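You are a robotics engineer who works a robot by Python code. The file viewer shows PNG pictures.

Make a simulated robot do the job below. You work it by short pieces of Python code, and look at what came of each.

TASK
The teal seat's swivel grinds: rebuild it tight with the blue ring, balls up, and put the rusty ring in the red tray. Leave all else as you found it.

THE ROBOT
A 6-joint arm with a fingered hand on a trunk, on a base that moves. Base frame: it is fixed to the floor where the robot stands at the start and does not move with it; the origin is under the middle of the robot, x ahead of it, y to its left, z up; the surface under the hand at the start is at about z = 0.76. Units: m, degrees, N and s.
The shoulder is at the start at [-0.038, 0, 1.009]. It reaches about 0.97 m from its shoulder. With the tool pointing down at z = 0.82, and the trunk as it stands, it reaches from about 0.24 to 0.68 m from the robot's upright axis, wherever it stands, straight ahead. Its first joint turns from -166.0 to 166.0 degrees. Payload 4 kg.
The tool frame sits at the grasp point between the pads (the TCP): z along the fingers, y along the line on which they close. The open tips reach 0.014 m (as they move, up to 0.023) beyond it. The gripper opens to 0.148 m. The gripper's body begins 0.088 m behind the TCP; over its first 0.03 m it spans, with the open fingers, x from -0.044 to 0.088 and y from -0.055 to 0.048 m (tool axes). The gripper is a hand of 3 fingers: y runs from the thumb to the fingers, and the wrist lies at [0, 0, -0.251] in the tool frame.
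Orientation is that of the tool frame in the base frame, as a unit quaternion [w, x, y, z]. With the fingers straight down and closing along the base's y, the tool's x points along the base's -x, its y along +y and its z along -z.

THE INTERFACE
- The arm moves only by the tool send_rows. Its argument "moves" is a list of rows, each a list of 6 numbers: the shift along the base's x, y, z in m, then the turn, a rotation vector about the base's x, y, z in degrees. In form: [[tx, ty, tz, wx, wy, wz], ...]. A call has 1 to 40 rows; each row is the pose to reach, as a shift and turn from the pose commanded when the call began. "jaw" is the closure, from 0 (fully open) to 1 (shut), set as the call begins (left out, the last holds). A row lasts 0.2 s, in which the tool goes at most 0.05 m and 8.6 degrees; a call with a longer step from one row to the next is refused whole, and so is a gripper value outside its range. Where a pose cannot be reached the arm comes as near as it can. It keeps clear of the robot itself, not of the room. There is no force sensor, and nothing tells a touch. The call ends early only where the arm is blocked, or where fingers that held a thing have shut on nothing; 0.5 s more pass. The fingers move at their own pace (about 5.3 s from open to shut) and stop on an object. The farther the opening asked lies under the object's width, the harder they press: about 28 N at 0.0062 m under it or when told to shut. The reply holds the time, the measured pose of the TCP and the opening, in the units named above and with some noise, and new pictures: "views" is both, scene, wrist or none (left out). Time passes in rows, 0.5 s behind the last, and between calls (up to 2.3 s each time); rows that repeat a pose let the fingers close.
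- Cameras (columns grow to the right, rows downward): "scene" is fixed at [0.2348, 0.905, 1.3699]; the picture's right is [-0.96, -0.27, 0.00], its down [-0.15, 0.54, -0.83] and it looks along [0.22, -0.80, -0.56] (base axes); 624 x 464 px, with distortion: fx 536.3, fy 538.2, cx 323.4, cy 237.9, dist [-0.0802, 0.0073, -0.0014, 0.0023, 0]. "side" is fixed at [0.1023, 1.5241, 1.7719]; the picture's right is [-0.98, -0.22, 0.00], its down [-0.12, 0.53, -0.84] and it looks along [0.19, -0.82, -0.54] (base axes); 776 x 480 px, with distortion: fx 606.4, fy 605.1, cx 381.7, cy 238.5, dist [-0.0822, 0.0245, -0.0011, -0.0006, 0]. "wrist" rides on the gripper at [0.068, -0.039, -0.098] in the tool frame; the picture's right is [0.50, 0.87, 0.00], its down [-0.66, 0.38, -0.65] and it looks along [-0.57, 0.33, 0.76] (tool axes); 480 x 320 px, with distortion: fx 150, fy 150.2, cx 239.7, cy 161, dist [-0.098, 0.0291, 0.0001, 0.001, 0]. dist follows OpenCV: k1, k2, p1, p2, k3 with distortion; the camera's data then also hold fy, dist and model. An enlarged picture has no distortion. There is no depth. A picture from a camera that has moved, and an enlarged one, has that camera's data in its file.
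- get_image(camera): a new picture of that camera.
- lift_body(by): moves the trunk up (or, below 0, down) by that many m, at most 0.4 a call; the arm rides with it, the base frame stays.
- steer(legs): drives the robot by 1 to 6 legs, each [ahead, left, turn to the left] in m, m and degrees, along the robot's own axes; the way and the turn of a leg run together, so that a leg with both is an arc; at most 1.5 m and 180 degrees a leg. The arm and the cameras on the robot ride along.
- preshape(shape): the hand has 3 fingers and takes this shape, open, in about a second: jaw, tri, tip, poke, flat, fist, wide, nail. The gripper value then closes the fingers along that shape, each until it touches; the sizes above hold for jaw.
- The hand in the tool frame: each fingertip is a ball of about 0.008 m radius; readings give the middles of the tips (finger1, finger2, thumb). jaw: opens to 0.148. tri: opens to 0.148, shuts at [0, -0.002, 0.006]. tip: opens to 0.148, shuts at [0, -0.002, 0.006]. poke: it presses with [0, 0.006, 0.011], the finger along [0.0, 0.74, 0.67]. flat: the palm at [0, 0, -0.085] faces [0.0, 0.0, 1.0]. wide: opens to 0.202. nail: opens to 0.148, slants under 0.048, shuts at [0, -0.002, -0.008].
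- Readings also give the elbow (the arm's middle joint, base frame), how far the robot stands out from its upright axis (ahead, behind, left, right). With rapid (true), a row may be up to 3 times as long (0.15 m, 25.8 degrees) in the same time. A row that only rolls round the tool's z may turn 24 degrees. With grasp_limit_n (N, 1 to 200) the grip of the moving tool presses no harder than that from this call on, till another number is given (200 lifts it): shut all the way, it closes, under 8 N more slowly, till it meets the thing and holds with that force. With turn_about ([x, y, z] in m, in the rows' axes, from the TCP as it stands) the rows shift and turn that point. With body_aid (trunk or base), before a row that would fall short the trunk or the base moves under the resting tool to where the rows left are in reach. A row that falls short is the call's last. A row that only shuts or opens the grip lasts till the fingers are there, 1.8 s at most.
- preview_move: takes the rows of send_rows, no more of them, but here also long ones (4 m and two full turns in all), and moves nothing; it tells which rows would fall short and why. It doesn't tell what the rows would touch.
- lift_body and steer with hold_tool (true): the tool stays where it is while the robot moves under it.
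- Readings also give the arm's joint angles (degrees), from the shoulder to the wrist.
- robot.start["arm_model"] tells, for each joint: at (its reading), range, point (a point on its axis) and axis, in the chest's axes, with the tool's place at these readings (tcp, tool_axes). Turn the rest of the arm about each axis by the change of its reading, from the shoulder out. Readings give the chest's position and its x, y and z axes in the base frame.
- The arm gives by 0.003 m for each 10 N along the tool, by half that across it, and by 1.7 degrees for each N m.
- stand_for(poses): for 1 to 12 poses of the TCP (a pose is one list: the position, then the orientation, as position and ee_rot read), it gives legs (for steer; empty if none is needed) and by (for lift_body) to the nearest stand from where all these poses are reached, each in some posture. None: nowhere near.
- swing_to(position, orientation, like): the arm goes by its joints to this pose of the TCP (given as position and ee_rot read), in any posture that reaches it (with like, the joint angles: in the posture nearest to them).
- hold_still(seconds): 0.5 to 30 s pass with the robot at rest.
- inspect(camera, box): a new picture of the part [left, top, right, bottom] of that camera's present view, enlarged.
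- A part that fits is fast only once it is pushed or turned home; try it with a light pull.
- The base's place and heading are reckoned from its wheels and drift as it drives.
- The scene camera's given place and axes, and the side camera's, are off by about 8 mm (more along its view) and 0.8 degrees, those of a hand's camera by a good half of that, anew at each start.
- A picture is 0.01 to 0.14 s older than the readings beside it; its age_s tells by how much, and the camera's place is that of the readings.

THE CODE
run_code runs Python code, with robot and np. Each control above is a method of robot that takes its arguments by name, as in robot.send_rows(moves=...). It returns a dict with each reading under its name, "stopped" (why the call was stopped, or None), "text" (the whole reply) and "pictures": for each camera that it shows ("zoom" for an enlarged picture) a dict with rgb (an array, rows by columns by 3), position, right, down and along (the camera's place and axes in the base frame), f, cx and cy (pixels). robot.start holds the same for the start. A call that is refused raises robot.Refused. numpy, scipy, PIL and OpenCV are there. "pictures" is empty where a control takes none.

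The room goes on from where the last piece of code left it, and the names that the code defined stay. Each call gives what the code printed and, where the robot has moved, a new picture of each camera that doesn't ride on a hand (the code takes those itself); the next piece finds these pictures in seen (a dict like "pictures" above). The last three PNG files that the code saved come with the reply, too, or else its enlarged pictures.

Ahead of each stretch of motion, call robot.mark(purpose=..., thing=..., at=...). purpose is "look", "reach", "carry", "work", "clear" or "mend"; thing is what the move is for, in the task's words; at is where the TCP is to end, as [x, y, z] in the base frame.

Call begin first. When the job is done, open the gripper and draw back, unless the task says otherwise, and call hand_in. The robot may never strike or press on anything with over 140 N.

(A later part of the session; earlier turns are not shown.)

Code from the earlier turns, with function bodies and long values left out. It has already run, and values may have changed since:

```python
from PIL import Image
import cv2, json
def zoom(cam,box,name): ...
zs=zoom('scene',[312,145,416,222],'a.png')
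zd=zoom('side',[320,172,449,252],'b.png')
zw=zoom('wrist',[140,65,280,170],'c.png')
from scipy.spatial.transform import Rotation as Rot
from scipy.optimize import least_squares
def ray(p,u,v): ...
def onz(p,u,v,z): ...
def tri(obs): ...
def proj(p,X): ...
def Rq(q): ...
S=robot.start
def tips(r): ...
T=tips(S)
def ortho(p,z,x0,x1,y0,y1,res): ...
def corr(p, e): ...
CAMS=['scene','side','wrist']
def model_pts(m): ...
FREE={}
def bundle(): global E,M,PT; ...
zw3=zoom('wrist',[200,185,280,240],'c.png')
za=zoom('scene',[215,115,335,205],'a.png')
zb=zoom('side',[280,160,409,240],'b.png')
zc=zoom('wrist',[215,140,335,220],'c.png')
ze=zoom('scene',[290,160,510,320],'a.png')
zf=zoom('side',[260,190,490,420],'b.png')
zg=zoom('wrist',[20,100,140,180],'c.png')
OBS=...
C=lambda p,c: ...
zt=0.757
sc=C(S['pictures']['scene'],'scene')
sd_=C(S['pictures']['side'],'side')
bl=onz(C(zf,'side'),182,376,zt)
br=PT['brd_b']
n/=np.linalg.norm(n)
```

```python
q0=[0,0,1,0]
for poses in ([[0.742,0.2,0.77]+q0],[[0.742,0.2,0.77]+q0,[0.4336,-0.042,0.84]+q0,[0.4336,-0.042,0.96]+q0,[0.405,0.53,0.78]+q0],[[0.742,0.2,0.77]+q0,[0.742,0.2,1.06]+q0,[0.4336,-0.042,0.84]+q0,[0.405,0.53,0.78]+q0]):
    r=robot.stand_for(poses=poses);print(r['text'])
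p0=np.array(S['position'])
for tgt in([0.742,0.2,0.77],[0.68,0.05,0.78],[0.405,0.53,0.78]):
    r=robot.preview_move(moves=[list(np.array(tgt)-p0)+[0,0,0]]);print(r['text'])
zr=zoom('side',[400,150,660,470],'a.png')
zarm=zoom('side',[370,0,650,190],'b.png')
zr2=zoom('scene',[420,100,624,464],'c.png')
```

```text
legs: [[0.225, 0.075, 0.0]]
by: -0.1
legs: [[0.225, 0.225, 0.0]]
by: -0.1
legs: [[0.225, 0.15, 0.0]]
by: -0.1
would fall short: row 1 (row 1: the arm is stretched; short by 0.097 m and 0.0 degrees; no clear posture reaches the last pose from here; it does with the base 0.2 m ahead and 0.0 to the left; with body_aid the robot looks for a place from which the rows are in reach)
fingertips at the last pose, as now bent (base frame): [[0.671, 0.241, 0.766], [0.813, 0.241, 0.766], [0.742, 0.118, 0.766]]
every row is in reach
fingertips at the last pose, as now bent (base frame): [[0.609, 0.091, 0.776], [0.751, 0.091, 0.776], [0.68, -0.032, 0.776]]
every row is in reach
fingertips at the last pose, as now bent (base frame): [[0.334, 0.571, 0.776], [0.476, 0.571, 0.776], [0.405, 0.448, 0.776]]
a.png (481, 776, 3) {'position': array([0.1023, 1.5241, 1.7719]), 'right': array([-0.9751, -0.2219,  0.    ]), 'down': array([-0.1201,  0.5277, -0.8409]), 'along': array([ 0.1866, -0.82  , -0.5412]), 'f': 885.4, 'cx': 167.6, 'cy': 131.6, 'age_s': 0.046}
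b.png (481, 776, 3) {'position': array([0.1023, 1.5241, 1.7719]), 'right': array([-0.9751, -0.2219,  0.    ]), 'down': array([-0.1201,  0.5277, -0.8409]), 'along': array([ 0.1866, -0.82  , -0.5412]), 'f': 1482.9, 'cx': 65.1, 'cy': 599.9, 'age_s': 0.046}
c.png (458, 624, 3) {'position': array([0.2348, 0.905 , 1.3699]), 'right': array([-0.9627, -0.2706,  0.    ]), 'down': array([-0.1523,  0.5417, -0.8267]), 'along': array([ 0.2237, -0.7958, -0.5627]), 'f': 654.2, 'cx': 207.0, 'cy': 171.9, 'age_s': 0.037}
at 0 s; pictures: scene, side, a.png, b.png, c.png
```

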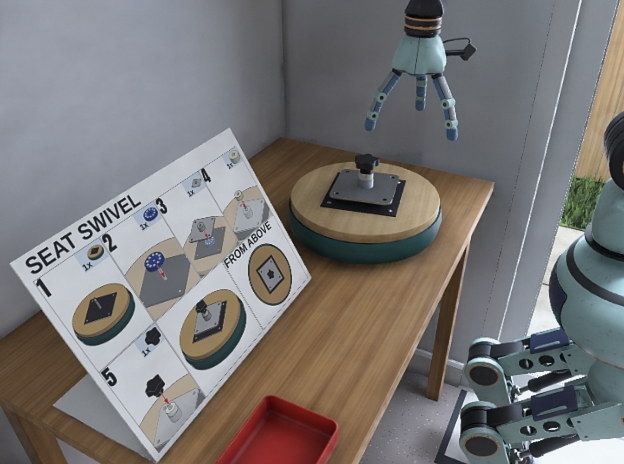

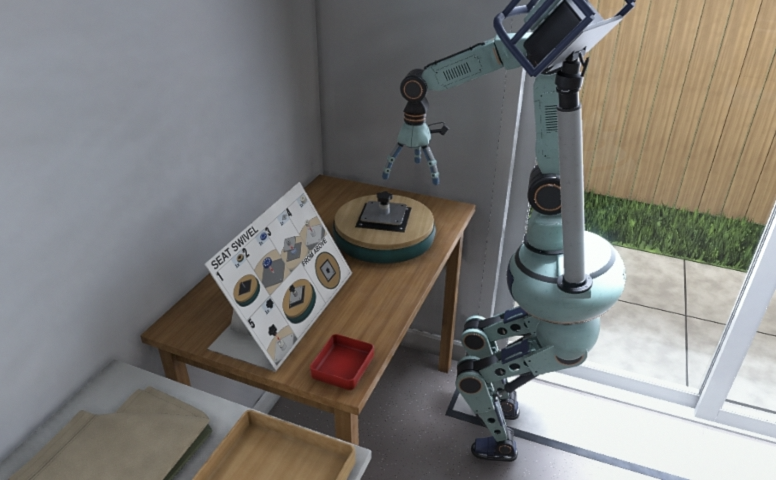

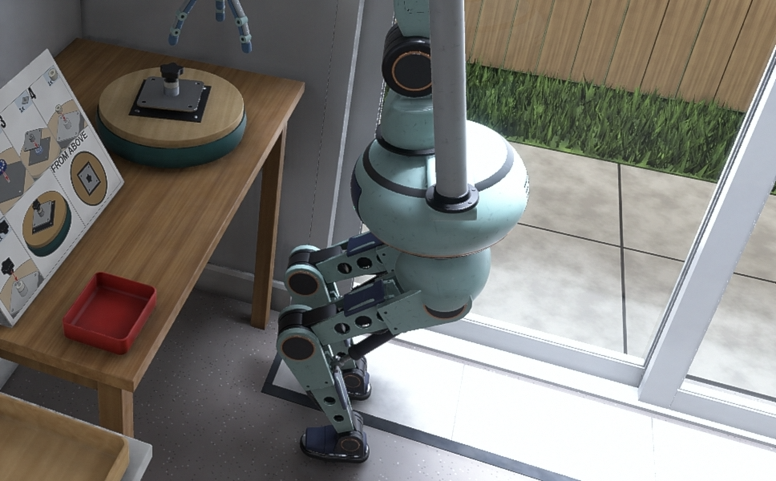

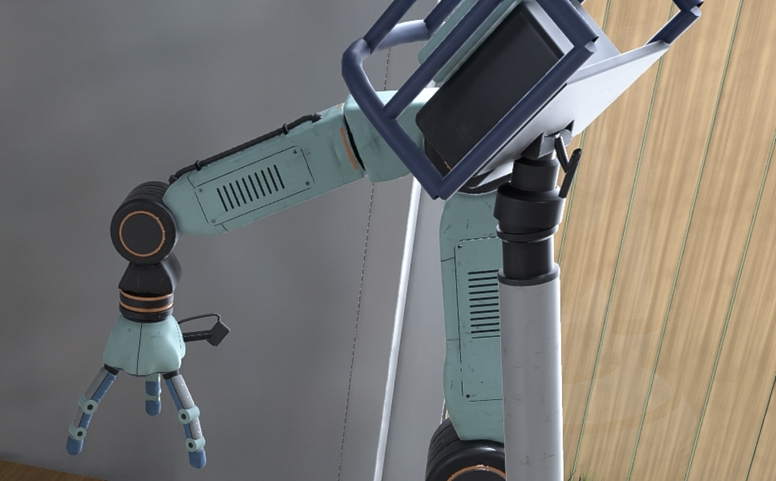

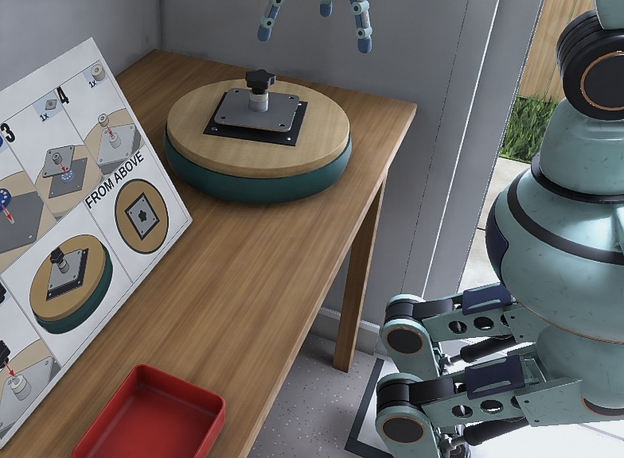

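```python
def ony(p,u,v,y):
    o,d=ray(p,u,v); return o+d*(y-o[1])/d[1]
print('belly front',ony(C(zr2,'scene'),486,230,0),ony(C(zr,'side'),351,188,0),'back',ony(C(zr,'side'),529,185,0))
print('knee L',tri([(C(zr2,'scene'),402,428),(C(zr,'side'),297,347)]),'R',tri([(C(zr2,'scene'),403,338),(C(zr,'side'),303,282)]))
print('wrist disc',ony(C(zarm,'side'),111,230,0.02),ony(C(zarm,'side'),176,230,0.02))
print('forearm under',ony(C(zarm,'side'),215,233,0.015),ony(C(zarm,'side'),362,178,0.03))
print('table leg foot',onz(C(zr,'side'),262,328,0),'wall base',onz(C(zr,'side'),235,290,0),onz(C(zr,'side'),600,440,0))
def circ(c,r,z,n=90):
    a=np.linspace(0,2*np.pi,n);return np.stack([c[0]+r*np.cos(a),c[1]+r*np.sin(a),np.full(n,z)],1)
def overlay(p,curves,name,crop=None,k=2,gain=1):
    im=cv2.resize(np.clip(p['rgb']*float(gain),0,255).astype('u1'),None,fx=k,fy=k,interpolation=cv2.INTER_CUBIC)
    for cv in curves:
        uv=(proj(p,np.atleast_2d(cv)).T+0.5)*k-0.5
        for u in uv: cv2.circle(im,(int(round(u[0])),int(round(u[1]))),1 if len(uv)>5 else 3,(255,0,0),-1)
    if crop: im=im[crop[1]*k:crop[3]*k,crop[0]*k:crop[2]*k]
    Image.fromarray(im).save(name)
c=M[:2]
cur=[circ(c,0.0155,0.846,40),circ(c,0.0155,0.865,40),circ(c,0.015,0.878,40),circ(c,0.025,0.9035,60)]
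overlay(C(zs,'scene'),cur,'a.png',(220,30,440,280),4,1.5)
overlay(C(zw,'wrist'),cur,'b.png',(140,160,300,310),6,1.8)
Image.fromarray(np.clip(np.hstack([ortho(C(p,n),0.9035,c[0]-.04,c[0]+.04,c[1]-.04,c[1]+.04,0.0002) for p,n in((zs,'scene'),(zd,'side'),(zw,'wrist'))])*2.0,0,255).astype('u1')).save('c.png')
```

```text
belly front [0.0475 0.     0.7074] [0.0459 0.     0.6925] back [-0.2895 -0.      0.7534]
knee L (array([0.1159, 0.1494, 0.3701]), array([0.0005, 0.0005])) R (array([ 0.122 , -0.0698,  0.3581]), array([0.0002, 0.0002]))
wrist disc [0.3796 0.02   1.2572] [0.3109 0.02   1.2624]
forearm under [0.2706 0.015  1.2606] [0.1269 0.03   1.332 ]
table leg foot [ 0.2207 -0.2615  0.    ] wall base [ 0.3164 -0.3957 -0.    ] [-0.6201 -0.0683  0.    ]
at 0 s; pictures: a.png, b.png, c.png
```

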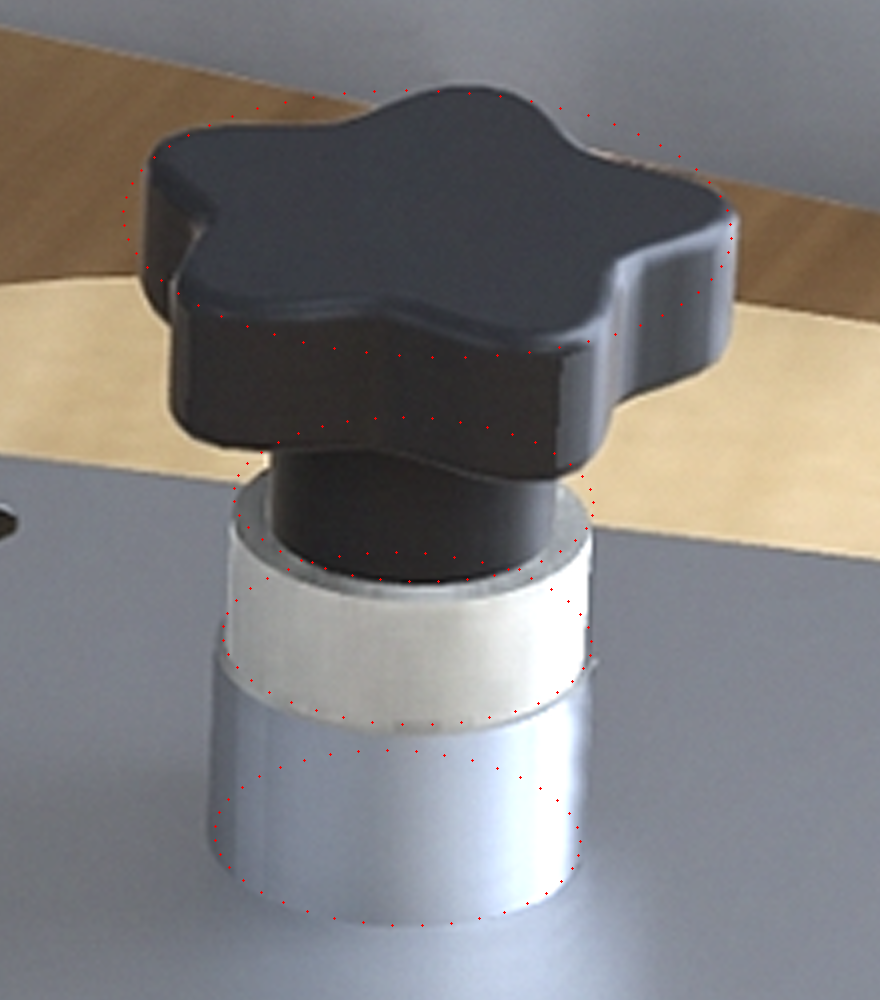

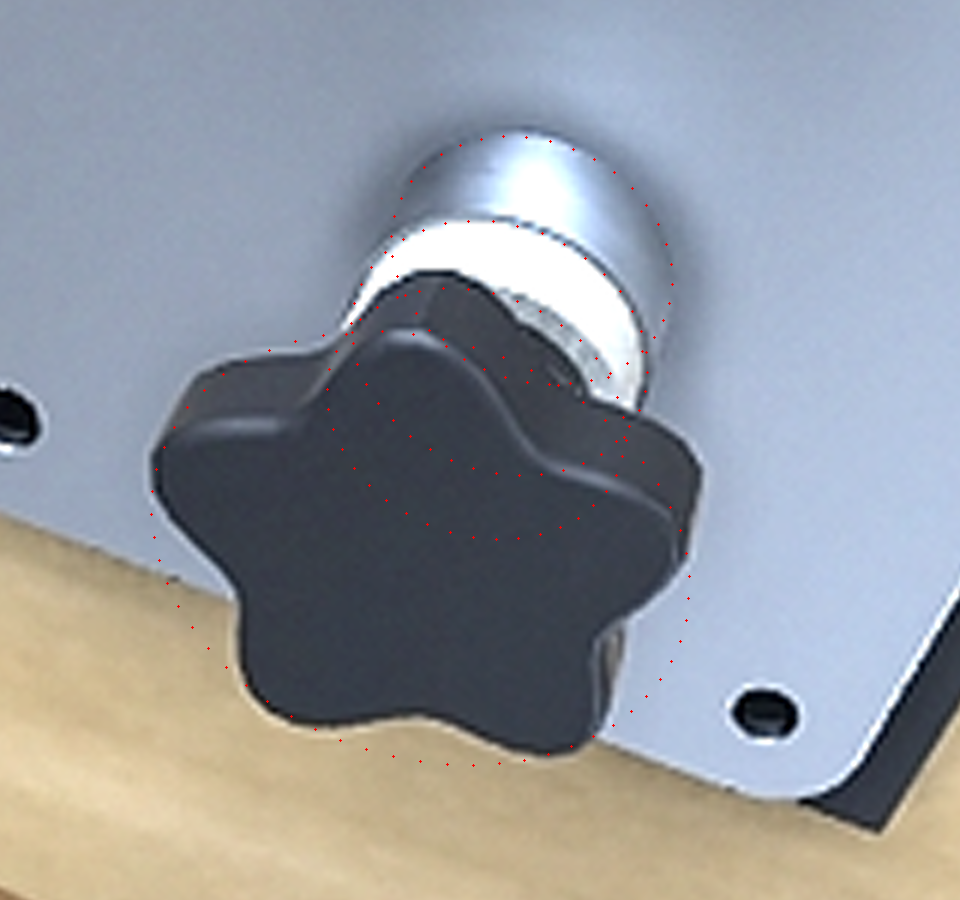

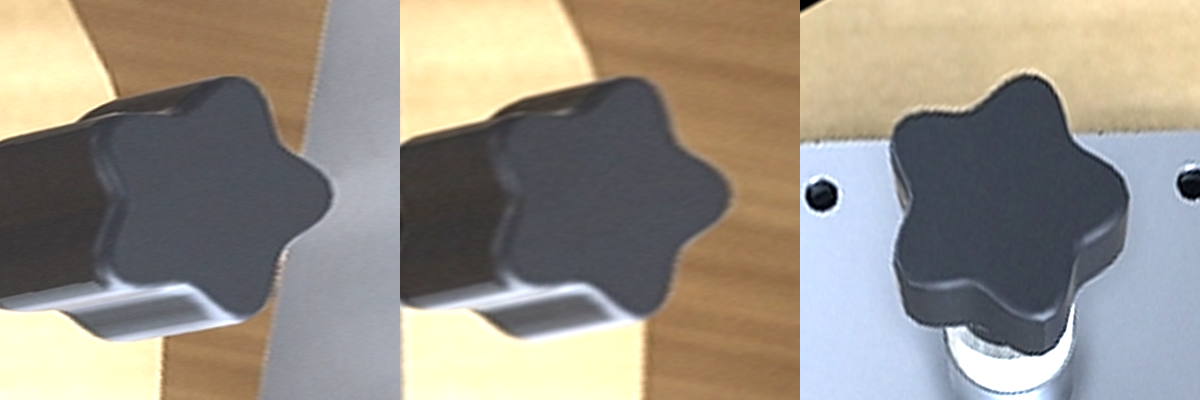

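```python
robot.mark(purpose='reach',thing='swivel knob',at=[0.4336,-0.042,0.903])
r=robot.lift_body(by=0.15,hold_tool=True);print(r['text'])
zr=zoom('side',[400,100,660,470],'a.png')
zr2=zoom('scene',[420,60,624,464],'c.png')
```

```text
clock: 2.9
position: [0.3449, -0.0136, 1.0078]
ee_rot: [0.0, 0.001, 1.0, 0.0]
opening: 0.1479
shape: jaw
fingertips: [[0.0706, 0.0404, 0.0056], [-0.0714, 0.0412, 0.0058], [-0.0003, -0.0821, 0.0057]]
joint angles: [2.4, 8.5, 0.0, 131.0, 0.3, 35.8, -92.6]
elbow: [0.1134, -0.004, 1.5157]
trunk travel left (down, up): [-0.309, 0.008]
robot x, y, heading: [0.0005, 0.0031, -0.1]
stands out: [0.428, 0.26, 0.356, 0.26]
chest position: [-0.0402, 0.0001, 1.1636]
chest axes: [[0.9964, 0.0, -0.0843], [0.0, 1.0, 0.0], [0.0843, 0.0, 0.9964]]
a.png (481, 776, 3) {'position': array([0.1023, 1.5241, 1.7719]), 'right': array([-0.9751, -0.2219,  0.    ]), 'down': array([-0.1201,  0.5277, -0.8409]), 'along': array([ 0.1866, -0.82  , -0.5412]), 'f': 765.9, 'cx': 249.7, 'cy': 178.7, 'age_s': 0.021}
c.png (458, 624, 3) {'position': array([0.2348, 0.905 , 1.3699]), 'right': array([-0.9627, -0.2706,  0.    ]), 'down': array([-0.1523,  0.5417, -0.8267]), 'along': array([ 0.2237, -0.7958, -0.5627]), 'f': 589.1, 'cx': 248.5, 'cy': 200.4, 'age_s': 0.045}
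at 3 s; pictures: scene, side, a.png, c.png
```

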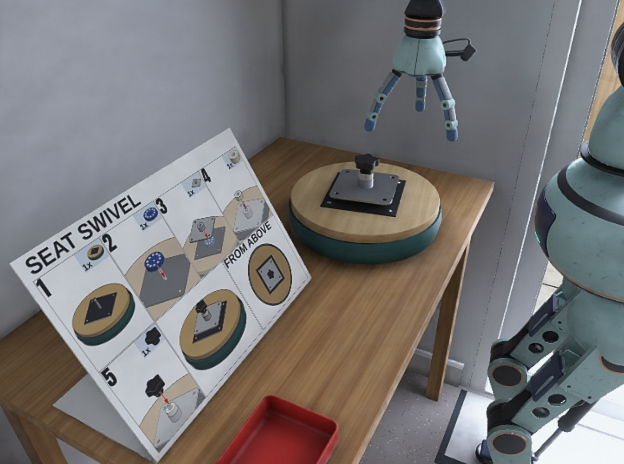

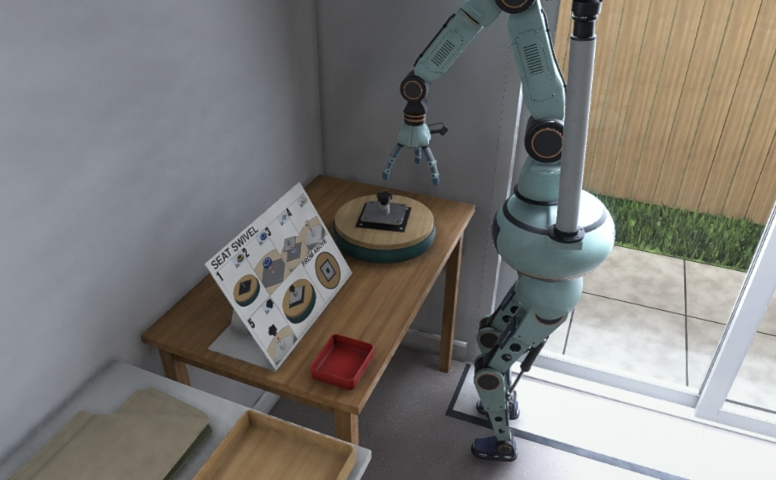

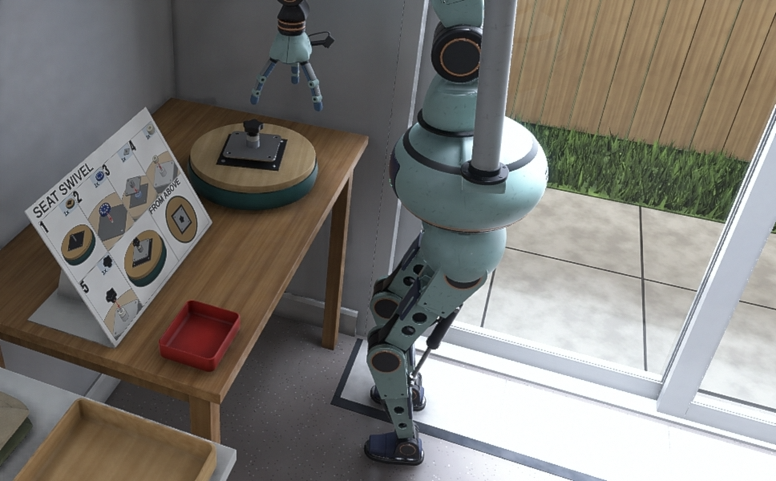

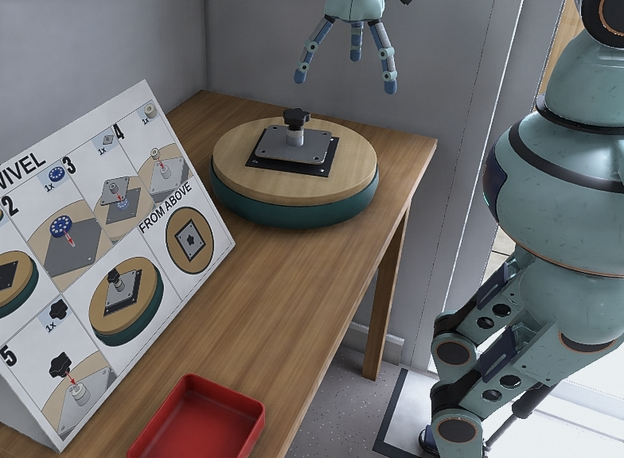

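```python
print('belly front',ony(C(zr2,'scene'),483,185,0),ony(C(zr,'side'),390,170,0))
AM=S['arm_model'];A_at=np.array(AM['at']);A_p=np.array(AM['point']);A_ax=np.array(AM['axis']);A_rng=np.array(AM['range'])
def fk(q,ch):
    cp,cR=ch
    R=cR.copy();t=cp.copy();Fs=[]
    for i in range(7):
        if np.linalg.norm(A_ax[i])>0:
            Ri=Rot.from_rotvec(A_ax[i]/np.linalg.norm(A_ax[i])*np.radians(q[i]-A_at[i])).as_matrix()
            t=t+R@(A_p[i]-Ri@A_p[i]);R=R@Ri
        Fs.append((R,t))
    P=np.array([Fs[i][0]@A_p[i]+Fs[i][1] for i in range(7)])
    return R@np.array(AM['tcp'])+t,R@np.array(AM['tool_axes']).T,P
def chest(r,d=(0,0),turn=0):
    Rz=Rot.from_euler('z',turn,degrees=True).as_matrix();b=np.r_[r['robot x, y, heading'][:2],0]
    return b+Rz@(np.array(r['chest position'])-b)+np.r_[d,0],Rz@np.array(r['chest axes']).T
print(fk(r['joint angles'],chest(r)))
R0=Rq([0,0,1,0])
def Ry(yaw,tilt=(0,0)): return Rot.from_rotvec(np.radians([tilt[0],tilt[1],0])).as_matrix()@Rot.from_euler('z',yaw,degrees=True).as_matrix()@R0
idx=[0,1,3,4,5,6]
def ik(p,R,ch,q0=None):
    q=np.array(A_at if q0 is None else q0,float)
    def f(x):
        q[idx]=x;t,Rt,_=fk(q,ch);return np.r_[t-p,0.3*Rot.from_matrix(Rt@R.T).as_rotvec()]
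    s=least_squares(f,q[idx]);q[idx]=s.x;return q,np.linalg.norm(s.fun)
bb=np.array([0.479,0.177,0.757]);bt=np.array([0.628,0.149,1.025]);bl_=np.array([0.076,0.404,0])
BP=np.array([bb+(bt-bb)*s+bl_*t for s in np.linspace(0,1,40) for t in np.linspace(0,1,50)])
def segd(a,b,P=BP):
    t=np.clip((P-a)@(b-a)/((b-a)@(b-a)),0,1);return np.linalg.norm(P-a-np.outer(t,b-a),axis=1).min()
for d in((0.1,0),(0.12,0),(0.13,0.03),(0.11,-0.05),(0.105,-0.08),(0.14,0.1),(0.16,0.2)):
    ch=chest(r,d)
    for tilt in((0,0),(3,3)):
        q,e=ik(np.array([0.742,0.2,0.771]),Ry(0,tilt),ch);_,_,P=fk(q,ch)
        print(d,tilt,q.round(0),round(e,4),'forearm axis-board',round(segd(P[4],P[5]),3),P[5])
    for z in(0.84,0.96):
        q,e=ik(np.array([0.4336,-0.042,z]),Ry(0),ch);print('    stud',z,q.round(0))
```

```text
belly front [0.1033 0.     0.839 ] [0.1045 0.     0.8454]
(array([ 0.3445, -0.0145,  1.0072]), array([[-1.    ,  0.0007, -0.0024],
       [ 0.0007,  1.    , -0.0003],
       [ 0.0024, -0.0003, -1.    ]]), array([[-0.0244,  0.0001,  0.9942],
       [-0.0103,  0.0001,  1.1611],
       [ 0.0156, -0.0006,  1.2703],
       [ 0.113 , -0.0038,  1.5166],
       [ 0.2083, -0.008 ,  1.4488],
       [ 0.3451, -0.0144,  1.258 ],
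       [ 0.3449, -0.0144,  1.1879]]))
(0.1, 0) (0, 0) [-17.  76.   0.  44.  -2.  56. -72.] 0.0 forearm axis-board 0.06 [0.742  0.2    1.0217]
(0.1, 0) (3, 3) [-15.  78.   0.  38.   3.  61. -76.] 0.0 forearm axis-board 0.063 [0.7551 0.1869 1.021 ]
    stud 0.84 [   7.   34.    0.  134.    5.    7. -101.]
    stud 0.96 [  7.  14.   0. 134.   1.  27. -98.]
(0.12, 0) (0, 0) [-17.  72.   0.  53.  -2.  50. -72.] 0.0 forearm axis-board 0.068 [0.742  0.2    1.0217]
(0.12, 0) (3, 3) [-16.  74.   0.  49.   3.  55. -76.] 0.0 forearm axis-board 0.074 [0.7551 0.1869 1.021 ]
    stud 0.84 [   7.   33.    0.  137.    8.    5. -105.]
    stud 0.96 [  8.  12.   0. 138.   1.  25. -99.]
(0.13, 0.03) (0, 0) [-15.  68.   0.  61.  -2.  46. -74.] 0.0 forearm axis-board 0.073 [0.742  0.2    1.0217]
(0.13, 0.03) (3, 3) [-14.  70.   0.  57.   3.  51. -78.] 0.0 forearm axis-board 0.08 [0.7551 0.1869 1.021 ]
    stud 0.84 [  13.   33.    0.  138.   15.    4. -118.]
    stud 0.96 [  13.   12.    0.  139.    3.   25. -106.]
(0.11, -0.05) (0, 0) [-21.  78.   0.  40.  -2.  58. -68.] 0.0 forearm axis-board 0.059 [0.742  0.2    1.0217]
(0.11, -0.05) (3, 3) [-20.  80.   0.  34.   2.  63. -72.] 0.0 forearm axis-board 0.061 [0.7551 0.1869 1.021 ]
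    stud 0.84 [ -1.  34.   0. 136.  -1.   6. -88.]
    stud 0.96 [ -1.  13.   0. 137.  -0.  26. -88.]
(0.105, -0.08) (0, 0) [-23.  84.   0.  26.  -2.  65. -66.] 0.0 forearm axis-board 0.047 [0.742  0.2    1.0217]
(0.105, -0.08) (3, 3) [-22.  91.   0.  12.   2.  74. -69.] 0.0015 forearm axis-board 0.038 [0.7533 0.1862 1.0213]
    stud 0.84 [ -6.  34.   0. 135.  -5.   7. -79.]
    stud 0.96 [ -6.  14.   0. 135.  -1.  26. -82.]
(0.14, 0.1) (0, 0) [ -9.  65.   0.  69.  -1.  41. -80.] 0.0 forearm axis-board 0.077 [0.742  0.2    1.0217]
(0.14, 0.1) (3, 3) [ -8.  66.   0.  66.   4.  46. -85.] 0.0 forearm axis-board 0.085 [0.7551 0.1869 1.021 ]
    stud 0.84 [  25.   34.    0.  136.   19.    6. -134.]
    stud 0.96 [  25.   14.    0.  136.    5.   26. -120.]
(0.16, 0.2) (0, 0) [  0.  61.   0.  78.  -0.  36. -90.] 0.0 forearm axis-board 0.081 [0.742  0.2    1.0217]
(0.16, 0.2) (3, 3) [  1.  63.   0.  74.   5.  42. -95.] 0.0 forearm axis-board 0.09 [0.7551 0.1869 1.021 ]
    stud 0.84 [  40.   36.    0.  129.   16.   11. -146.]
    stud 0.96 [  41.   18.    0.  130.    7.   29. -137.]
at 3 s; pictures: none, as the robot has not moved
```

```python
print('belly ring front',ony(C(zr2,'scene'),513,243,0),'thigh',ony(C(zr2,'scene'),510,318,0.1))
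CMD={'p':np.array([0.345,-0.0142,1.0072]),'yaw':0.0,'tilt':np.zeros(2)}
LOG=[]
def yawof(r):
    R=Rq(r['ee_rot'])@R0.T;return np.degrees(np.arctan2(R[1,0],R[0,0]))
def brief(r):
    R=Rq(r['ee_rot']);ft=np.array(r['fingertips'])
    print('t',r['clock'],'pos',r['position'],'err',np.array(r['position'])-CMD['p'],'yaw %.1f'%yawof(r),'cmdyaw %.1f'%CMD['yaw'],'z',R[:2,2],'open',r['opening'],'\n   tipr',np.hypot(ft[:,0],ft[:,1]),'tipz',ft[:,2],'q',r['joint angles'],'stopped',r['stopped'])
def rows_for(ways,step=0.04,astep=8.4):
    cur=np.r_[CMD['p'],CMD['yaw'],CMD['tilt']];out=[]
    for w in ways:
        tgt=np.r_[w.get('p',cur[:3]),w.get('yaw',cur[3]),w.get('tilt',cur[4:])]
        n=int(max(1,w.get('n',1),np.ceil(np.linalg.norm(tgt[:3]-cur[:3])/w.get('step',step)-1e-6),np.ceil(np.linalg.norm(tgt[3:]-cur[3:])/w.get('astep',astep)-1e-6)))
        out+=[cur+(tgt-cur)*(i+1)/n for i in range(n)];cur=tgt
    return out
def rel(states):
    Rc=Ry(CMD['yaw'],CMD['tilt'])
    return [[float(x) for x in np.r_[s[:3]-CMD['p'],Rot.from_matrix(Ry(s[3],s[4:])@Rc.T).as_rotvec(degrees=True)]] for s in states]
def send(states,**kw):
    global last
    while states:
        part,states=states[:40],states[40:]
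        last=robot.send_rows(moves=rel(part),**kw)
        s=part[-1];CMD.update(p=s[:3].copy(),yaw=float(s[3]),tilt=s[4:].copy())
        LOG.append((dict(CMD),{k:v for k,v in last.items() if k!='pictures'}))
        if last['stopped'] or 'short' in last['text']: print(last['text']);break
    brief(last);return last
def go(*ways,**kw): return send(rows_for(ways),**kw)
r=go(dict(p=[0.4336,-0.042,0.99],yaw=-15,n=6),jaw=0.5,views='wrist')
w1=r['pictures']['wrist'];Image.fromarray(w1['rgb']).save('a.png')
u,v=proj(C(w1,'wrist'),[0.742,0.2,0.765]);print(u,v)
zring1=zoom('wrist',[int(u-30),int(v-20),int(u+30),int(v+20)],'b.png')
rr=robot.get_image(camera='wrist');print(rr['text'])
```

```text
belly ring front [0.0315 0.     0.7328] thigh [0.0235 0.1    0.6508]
t 4.7 pos [0.4336, -0.0428, 0.9906] err [ 0.     -0.0008  0.0006] yaw -15.1 cmdyaw -15.0 z [-0.0022 -0.0017] open 0.0677 
   tipr [0.0383 0.0377 0.042 ] tipz [0.0058 0.0048 0.0051] q [5.6, 20.9, 0.0, 114.5, 0.9, 40.0, -81.1] stopped None
282.8358477503332 195.25602240244075
b.png (320, 480, 3) {'position': array([ 0.3602, -0.0632,  1.0888]), 'right': array([-0.257 ,  0.9664,  0.0028]), 'down': array([0.7329, 0.193 , 0.6524]), 'along': array([ 0.63  ,  0.1697, -0.7579]), 'f': 1147.8, 'cx': -93.0, 'cy': -107.1, 'age_s': 0.035}
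taken
at 5 s; pictures: scene, side, a.png, b.png
```

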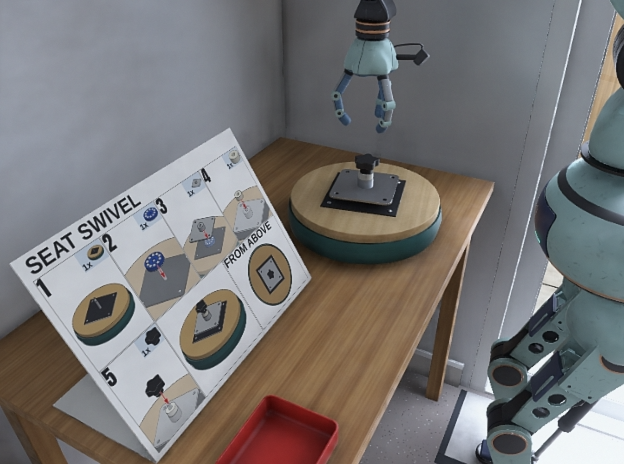

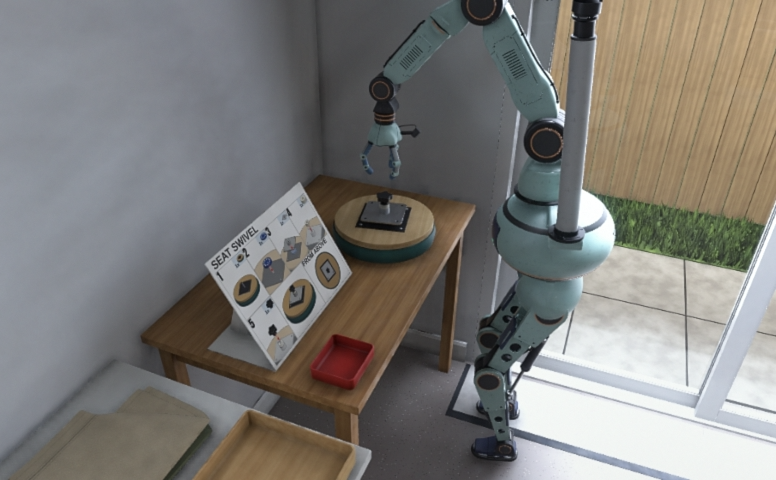

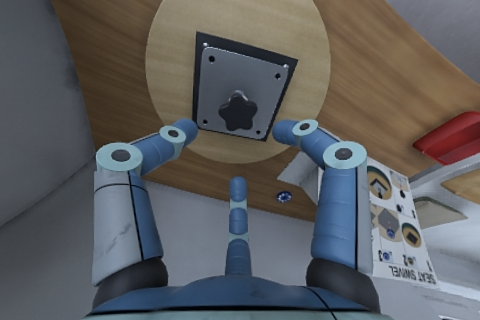

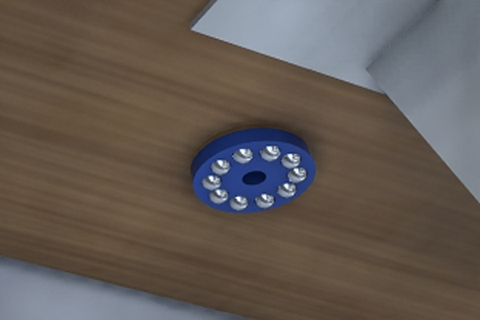

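```python
print(last['fingertips'])
def ccen(ft):
    ft=np.array(ft)[:,:2];A=2*(ft[1:]-ft[0]);b=(ft[1:]**2).sum(1)-(ft[0]**2).sum();c=np.linalg.solve(A,b);return c,np.linalg.norm(ft[0]-c)
print(ccen(last['fingertips']))
print('ring',onz(C(zring1,'wrist'),254,177.5,0.766),onz(C(zring1,'wrist'),193,183,0.766),onz(C(zring1,'wrist'),316,170,0.766))
print('base corner',onz(C(zring1,'wrist'),192,29,0.759),'strut',onz(C(zring1,'wrist'),365,69,0.759),'edge',onz(C(zring1,'wrist'),0,256,0.756),onz(C(zring1,'wrist'),240,319,0.756))
zw4=zoom('wrist',[150,25,330,145],'a.png')
zw5=zoom('wrist',[320,150,480,310],'b.png')
zt3=zoom('scene',[312,60,416,140],'c.png')
D=model_pts(M)
for k in D:print(k,proj(C(zw4,'wrist'),D[k]))
for t in tips(last):print(proj(C(zt3,'scene'),t))
```

```text
[[0.0333, 0.019, 0.0058], [-0.0321, 0.0198, 0.0048], [0.0007, -0.042, 0.0051]]
(array([ 0.0003, -0.0026]), np.float64(0.039410084289240074))
ring [0.7537 0.212  0.766 ] [0.7645 0.1859 0.766 ] [0.7414 0.2376 0.766 ]
base corner [0.6729 0.1465 0.759 ] strut [0.6783 0.2301 0.759 ] edge [0.8603 0.122  0.756 ] [0.8893 0.2716 0.756 ]
a.png (320, 480, 3) {'position': array([ 0.3602, -0.0632,  1.0888]), 'right': array([-0.257 ,  0.9664,  0.0028]), 'down': array([0.7329, 0.193 , 0.6524]), 'along': array([ 0.63  ,  0.1697, -0.7579]), 'f': 363.7, 'cx': 240.1, 'cy': 358.8, 'age_s': 0.035}
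b.png (320, 480, 3) {'position': array([ 0.3602, -0.0632,  1.0888]), 'right': array([-0.257 ,  0.9664,  0.0028]), 'down': array([0.7329, 0.193 , 0.6524]), 'along': array([ 0.63  ,  0.1697, -0.7579]), 'f': 276.4, 'cx': -67.1, 'cy': 21.9, 'age_s': 0.035}
c.png (458, 624, 3) {'position': array([0.2348, 0.905 , 1.3699]), 'right': array([-0.9627, -0.2706,  0.    ]), 'down': array([-0.1523,  0.5417, -0.8267]), 'along': array([ 0.2237, -0.7958, -0.5627]), 'f': 3029.6, 'cx': 81.2, 'cy': 1010.4, 'age_s': 0.016}
c++ [304.7677 308.6165]
h++ [286.0371 285.7314]
c+- [122.2755 273.4899]
h+- [155.4322 259.0935]
c-+ [390.9461  94.4687]
h-+ [336.772  140.8738]
c-- [127.0432  15.8327]
h-- [169.302   94.9531]
knob [237.61   242.3944]
[400.1487 382.7524]
[222.8898 340.9878]
[395.2066 301.9908]
at 5 s; pictures: a.png, b.png, c.png
```

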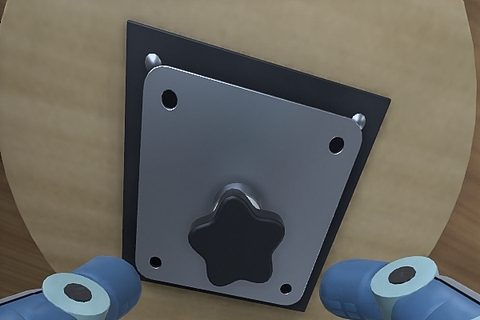

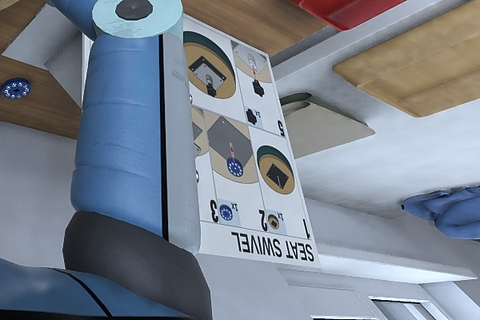

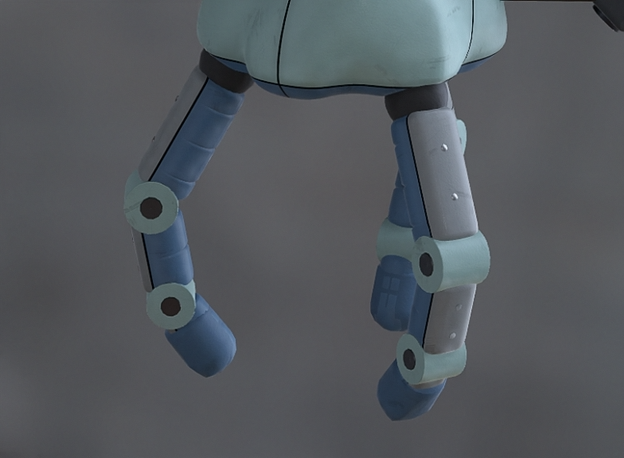

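```python
for k,uv in {'c++':(305,311),'h++':(286,289),'h+-':(155.5,262.5),'c-+':(391,98),'h-+':(336.5,145),'c--':(127.5,19.5),'h--':(169,99)}.items():OBS.append(('wrist',zw4,k,uv,1.2))
r=robot.steer(legs=[[0.17,0.22,0]],hold_tool=True);print(r['text']);last=r
zw6=zoom('wrist',[150,25,330,145],'a.png')
for k in D:print(k,proj(C(zw6,'wrist'),D[k]))
```

```text
clock: 11.1
position: [0.4264, -0.0471, 0.9911]
ee_rot: [-0.001, 0.134, 0.991, 0.001]
opening: 0.0741
shape: jaw
fingertips: [[0.0384, 0.0218, 0.0059], [-0.0387, 0.022, 0.0065], [0.0003, -0.0456, 0.006]]
joint angles: [44.5, 14.8, 0.0, 127.3, 5.9, 34.8, -124.2]
elbow: [0.2785, 0.1239, 1.5036]
trunk travel left (down, up): [-0.308, 0.008]
robot x, y, heading: [0.1625, 0.2214, -0.4]
stands out: [0.341, 0.26, 0.356, 0.341]
chest position: [0.1265, 0.2175, 1.1639]
chest axes: [[0.9964, -0.0066, -0.0844], [0.0066, 1.0, 0.0001], [0.0844, -0.0007, 0.9964]]
a.png (320, 480, 3) {'position': array([ 0.3525, -0.0675,  1.0885]), 'right': array([-0.2514,  0.9678,  0.0034]), 'down': array([0.7342, 0.1885, 0.6522]), 'along': array([ 0.6306,  0.1664, -0.758 ]), 'f': 363.7, 'cx': 240.1, 'cy': 358.8, 'age_s': 0.021}
c++ [307.3065 317.039 ]
h++ [289.0056 295.77  ]
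c+- [128.2503 284.2024]
h+- [161.1164 270.9557]
c-+ [391.1768 111.3252]
h-+ [338.456  157.0374]
c-- [134.1718  38.8444]
h-- [175.3276 114.6839]
knob [242.5678 258.156 ]
at 11 s; pictures: scene, side, a.png
```

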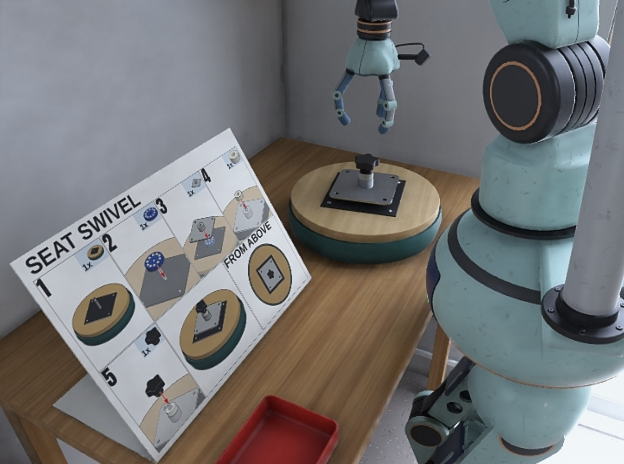

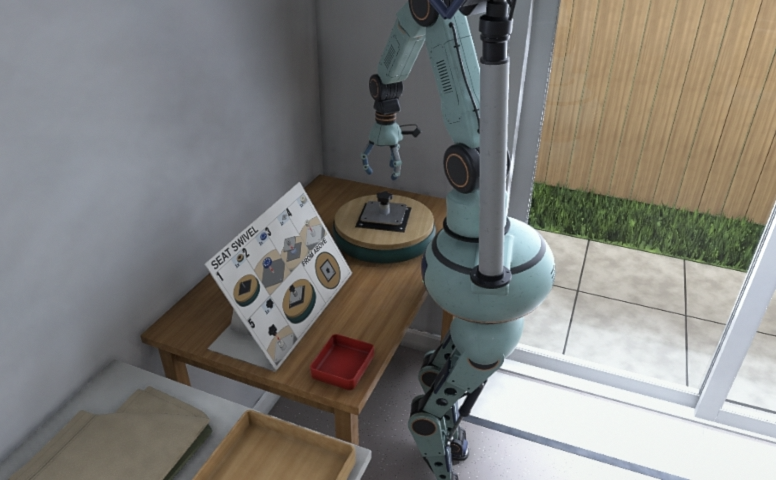

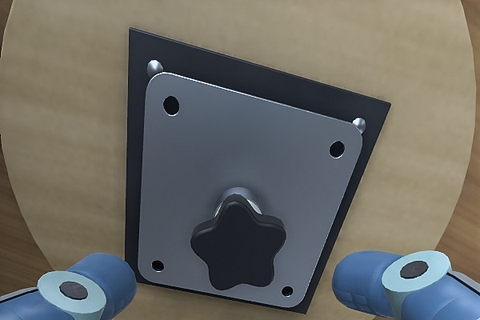

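```python
u,v=proj(C(robot.get_image(camera='wrist')['pictures']['wrist'],'wrist'),[0.75,0.208,0.765])
zring2=zoom('wrist',[int(u-30),int(v-20),int(u+30),int(v+20)],'b.png')
CMD.update(p=np.array([0.4264,-0.0471,0.9908]),yaw=-15.4)
robot.mark(purpose='reach',thing='swivel knob',at=[0.429,-0.045,0.903])
r=go(dict(p=[0.429,-0.045,0.955],yaw=-195),views='wrist')
w2=r['pictures']['wrist'];Image.fromarray(w2['rgb']).save('c.png')
zw7=zoom('wrist',[135,15,345,155],'a.png')
for k in D:print(k,proj(C(zw7,'wrist'),D[k]+[-0.005,-0.003,0]))
```

```text
b.png (320, 480, 3) {'position': array([ 0.3525, -0.0675,  1.0885]), 'right': array([-0.2514,  0.9678,  0.0034]), 'down': array([0.7342, 0.1885, 0.6522]), 'along': array([ 0.6306,  0.1664, -0.758 ]), 'f': 1144.5, 'cx': -108.2, 'cy': -129.8, 'age_s': 0.021}
t 15.8 pos [0.4303, -0.0449, 0.9552] err [0.0013 0.0001 0.0002] yaw 164.9 cmdyaw -195.0 z [-0.0003 -0.002 ] open 0.0741 
   tipr [0.0442 0.0445 0.0456] tipz [0.0059 0.0065 0.006 ] q [43.5, 19.6, 0.0, 128.3, 6.6, 28.7, 55.6] stopped None
a.png (320, 480, 3) {'position': array([ 0.5079, -0.0238,  1.0531]), 'right': array([ 0.2565, -0.9665,  0.0022]), 'down': array([-0.7305, -0.1924,  0.6553]), 'along': array([-0.6329, -0.1698, -0.7553]), 'f': 313.1, 'cx': 240.1, 'cy': 332.5, 'age_s': 0.04}
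c++ [126.9541  45.4331]
h++ [169.1719 122.8953]
c+- [385.4114 120.7243]
h+- [332.7277 166.0325]
c-+ [128.5216 284.5529]
h-+ [158.769 273.951]
c-- [299.6427 315.1851]
h-- [282.4928 297.3782]
knob [236.1389 268.9992]
at 16 s; pictures: scene, side, b.png, c.png, a.png
```

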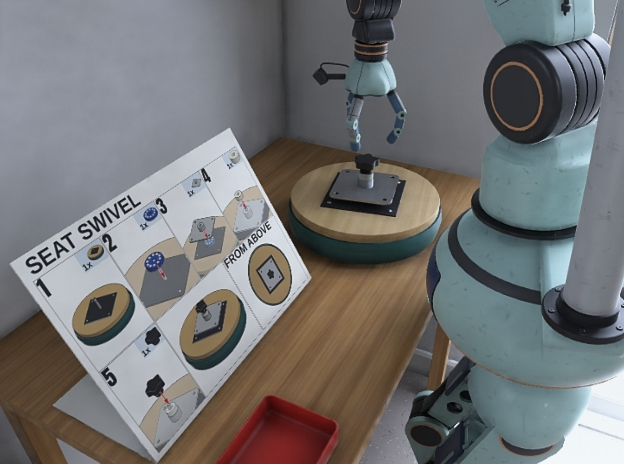

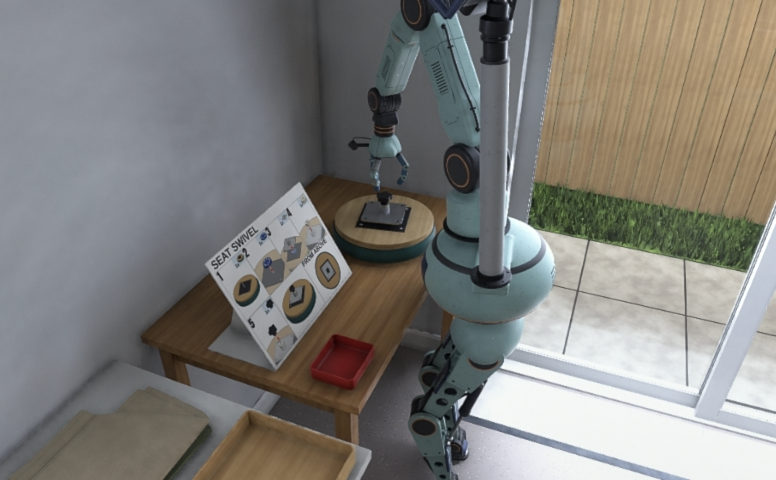

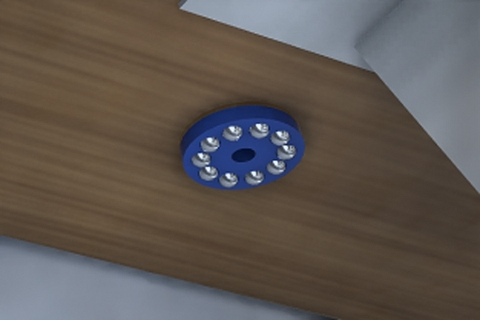

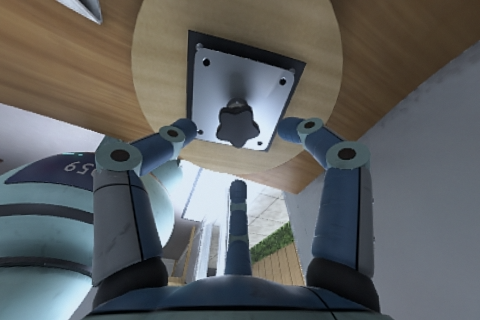

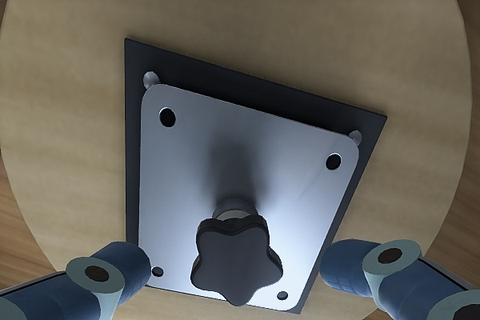

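```python
OLD=list(OBS);NEW=[]
for k,uv in {'c++':(306.5,313),'h++':(287.5,291.5),'h+-':(157.5,266),'c-+':(391,102.5),'h-+':(337,149),'c--':(129.5,27),'h--':(171,105)}.items():NEW.append(('wrist',zw6,k,uv,0.8))
for k,uv in {'c++':(124.5,38),'h++':(167,117),'c+-':(387,116),'h+-':(333.5,161),'h-+':(157.5,272),'c--':(300,314),'h--':(283,296)}.items():NEW.append(('wrist',zw7,k,uv,0.8))
FREE['ring']=[0.75,0.21,0.766];FREE['bcorner']=[0.67,0.145,0.759]
OLD+=[('wrist',zring1,'ring',(254,177.5),1.5),('wrist',zring1,'bcorner',(192,29),1.5),('wrist',zw3,'bcorner',(200,32),1.5)]
NEW+=[('wrist',zring2,'ring',(243.5,155),1.5),('wrist',zring2,'bcorner',(180,9),1.5)]
G0=np.array([0.43,-0.04,0])
def Gp(X,g): return G0+Rot.from_euler('z',g[2]).as_matrix()@(np.array(X)-G0)+[g[0],g[1],0]
def Gc(p,g):
    R=Rot.from_euler('z',g[2]).as_matrix();q=dict(p);q['position']=Gp(p['position'],g)
    for k in('right','down','along'):q[k]=R@p[k]
    return q
def bundle2(extra=lambda D:[]):
    global E,M,PT,G,D
    names=list(FREE);keys=sorted({tuple(o[1]['position']) for o in OLD+NEW if o[0]=='wrist'})
    n0=30+3*len(names)
    def res(x):
        D=model_pts(x[18:27]);D.update({n:x[30+3*i:33+3*i] for i,n in enumerate(names)});g=x[27:30]
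        r=[];cache={}
        for old,L in((1,OLD),(0,NEW)):
            for cam,p,k,uv,s in L:
                if id(p) not in cache:
                    i=CAMS.index(cam);e=x[6*i:6*i+6]
                    if cam=='wrist':j=keys.index(tuple(p['position']));e=e+x[n0+6*j:n0+6*j+6]
                    q=corr(p,e);cache[id(p)]=Gc(q,g) if(old or cam!='wrist') else q
                X=D[k] if isinstance(k,str) else(Gp(k,g) if old else k)
                r+=list((proj(cache[id(p)],X)-uv)/s)
        for i,f in enumerate((1,1,0.6)):
            r+=list(x[6*i:6*i+3]/(np.array([.007,.007,.012])*f))+list(x[6*i+3:6*i+6]/(np.radians(0.7)*f))
        r+=list((x[n0:].reshape(-1,6)/np.r_[[0.0005]*3,[0.002]*3]).ravel())+list(g/[.01,.01,.01])+extra(D)
        return np.array(r)
    x0=np.r_[np.concatenate([E[c] for c in CAMS]),M,0,0,0,np.ravel([FREE[n] for n in names]),np.zeros(6*len(keys))]
    so=least_squares(res,x0,x_scale=0.01)
    sd=np.sqrt(np.diag(np.linalg.inv(so.jac.T@so.jac)))
    E={c:so.x[6*i:6*i+6] for i,c in enumerate(CAMS)};M=so.x[18:27];G=so.x[27:30];D=model_pts(M)
    PT={n:so.x[30+3*i:33+3*i] for i,n in enumerate(names)}
    print('rms',np.sqrt(np.mean(so.fun**2)),'max',np.abs(so.fun).max(),'G',G)
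    for i,c in enumerate(CAMS):print(c,E[c][:3],np.degrees(E[c][3:]),'sd',sd[6*i:6*i+3],np.degrees(sd[6*i+3:6*i+6]))
    print('M',M,'\nsd',sd[18:27])
    for n in names:print(n,PT[n])
bundle2(lambda D:[(D['ring'][2]-D['tab+-'][2]-0.010)/0.002,(D['tab--'][2]-D['tab+-'][2])/0.0005,(D['bcorner'][2]-D['tab+-'][2]-0.003)/0.002])
def C(p,c='wrist'):
    q=corr(p,E[c]);return q if c=='wrist' else Gc(q,G)
c=M[:2]
ims=[ortho(C(p,n),0.9035,c[0]-.04,c[0]+.04,c[1]-.04,c[1]+.04,0.0002)[:400,:400].copy() for p,n in((zs,'scene'),(zw6,'wrist'),(zw7,'wrist'))]
for im in ims:cv2.circle(im,(200,200),125,(127,0,0),1)
Image.fromarray(np.clip(np.hstack(ims)*2.0,0,255).astype('u1')).save('c.png')
```

```text
rms 0.4227490598825576 max 1.671975485121493 G [-0.004  -0.0027 -0.0002]
scene [-0.0038 -0.0006  0.0034] [ 0.096  -0.8624 -0.4205] sd [0.0031 0.0022 0.0042] [0.119  0.1613 0.1427]
side [ 0.0034 -0.0014  0.0022] [0.1395 0.3854 0.1491] sd [0.0049 0.0039 0.0073] [0.1267 0.1543 0.1631]
wrist [ 0.0017 -0.0025  0.0029] [0.1588 0.0951 0.4161] sd [0.0008 0.0008 0.0008] [0.1926 0.1938 0.1664]
M [ 0.4305 -0.0445  0.8277  0.8458  0.0747  0.0481  0.0316  0.0297  0.9031] 
sd [0.0005 0.0005 0.0009 0.0009 0.0003 0.0002 0.0039 0.0041 0.0012]
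tab+- [ 0.7587 -0.4182  0.755 ]
brd_b [0.4761 0.1749 0.763 ]
tab-- [ 0.1677 -0.3129  0.755 ]
ring [0.7475 0.2085 0.765 ]
bcorner [0.6675 0.1432 0.7579]
at 16 s; pictures: c.png
```

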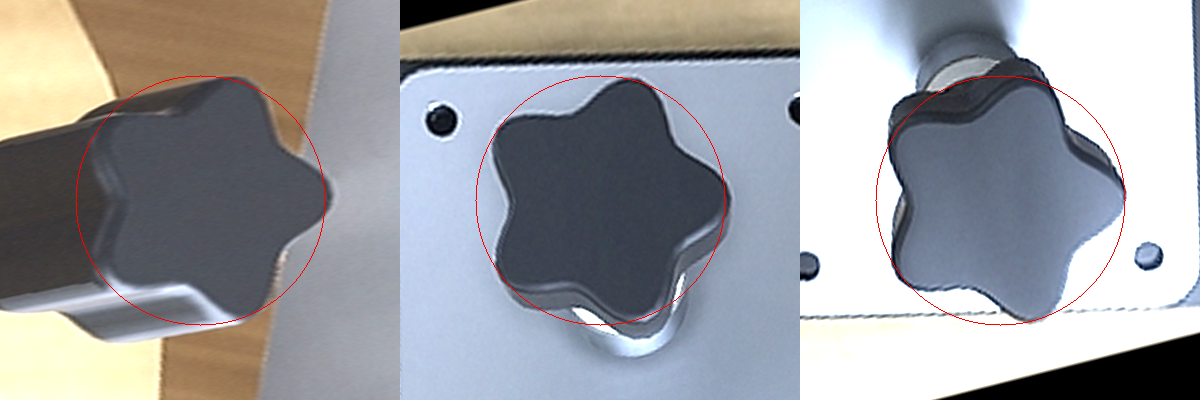

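```python
CMD['p']=CMD['p']+[0.0008,0,0]
ST=np.array([0.4305,-0.0447])
robot.mark(purpose='reach',thing='swivel knob',at=[*ST,0.9025])
r=go(dict(p=[*ST,0.925],yaw=-280),dict(p=[*ST,0.9025],yaw=-298,n=3),views='wrist')
za1=zoom('wrist',[150,70,330,190],'a.png')
r=go(dict(n=2),jaw=1.0,grasp_limit_n=22,views='wrist');print(r['fingertips'])
za2=zoom('wrist',[150,70,330,190],'b.png')
zs0=zoom('scene',[312,145,416,222],'c.png')
```

```text
t 19.0 pos [0.4314, -0.0444, 0.9013] err [ 0.0009  0.0003 -0.0012] yaw 61.7 cmdyaw -298.0 z [-0.0051 -0.0031] open 0.0741 
   tipr [0.0442 0.0445 0.0456] tipz [0.0059 0.0065 0.006 ] q [43.0, 27.3, 0.0, 128.9, 8.6, 20.6, 157.0] stopped None
a.png (320, 480, 3) {'position': array([ 0.4333, -0.1227,  1.0011]), 'right': array([-0.9995, -0.03  ,  0.003 ]), 'down': array([-0.0208,  0.7577,  0.6522]), 'along': array([-0.0217,  0.6518, -0.758 ]), 'f': 375.5, 'cx': 239.7, 'cy': 243.7, 'age_s': 0.041}
t 21.2 pos [0.4304, -0.0455, 0.9008] err [-0.0001 -0.0008 -0.0017] yaw 61.8 cmdyaw -298.0 z [-0.0051 -0.0031] open 0.0429 
   tipr [0.0287 0.0238 0.0287] tipz [0.0053 0.0053 0.0059] q [43.0, 27.4, 0.0, 128.8, 8.6, 20.5, 156.8] stopped None
[[0.0263, 0.0116, 0.0053], [-0.0207, 0.0117, 0.0053], [-0.0001, -0.0287, 0.0059]]
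b.png (320, 480, 3) {'position': array([ 0.434 , -0.1231,  1.0004]), 'right': array([-0.9994, -0.0341,  0.0034]), 'down': array([-0.0237,  0.7584,  0.6514]), 'along': array([-0.0248,  0.6508, -0.7587]), 'f': 375.5, 'cx': 239.7, 'cy': 243.7, 'age_s': 0.042}
c.png (458, 624, 3) {'position': array([0.2348, 0.905 , 1.3699]), 'right': array([-0.9627, -0.2706,  0.    ]), 'down': array([-0.1523,  0.5417, -0.8267]), 'along': array([ 0.2237, -0.7958, -0.5627]), 'f': 3194.3, 'cx': 69.5, 'cy': 552.8, 'age_s': 0.023}
at 21 s; pictures: scene, side, a.png, b.png, c.png
```

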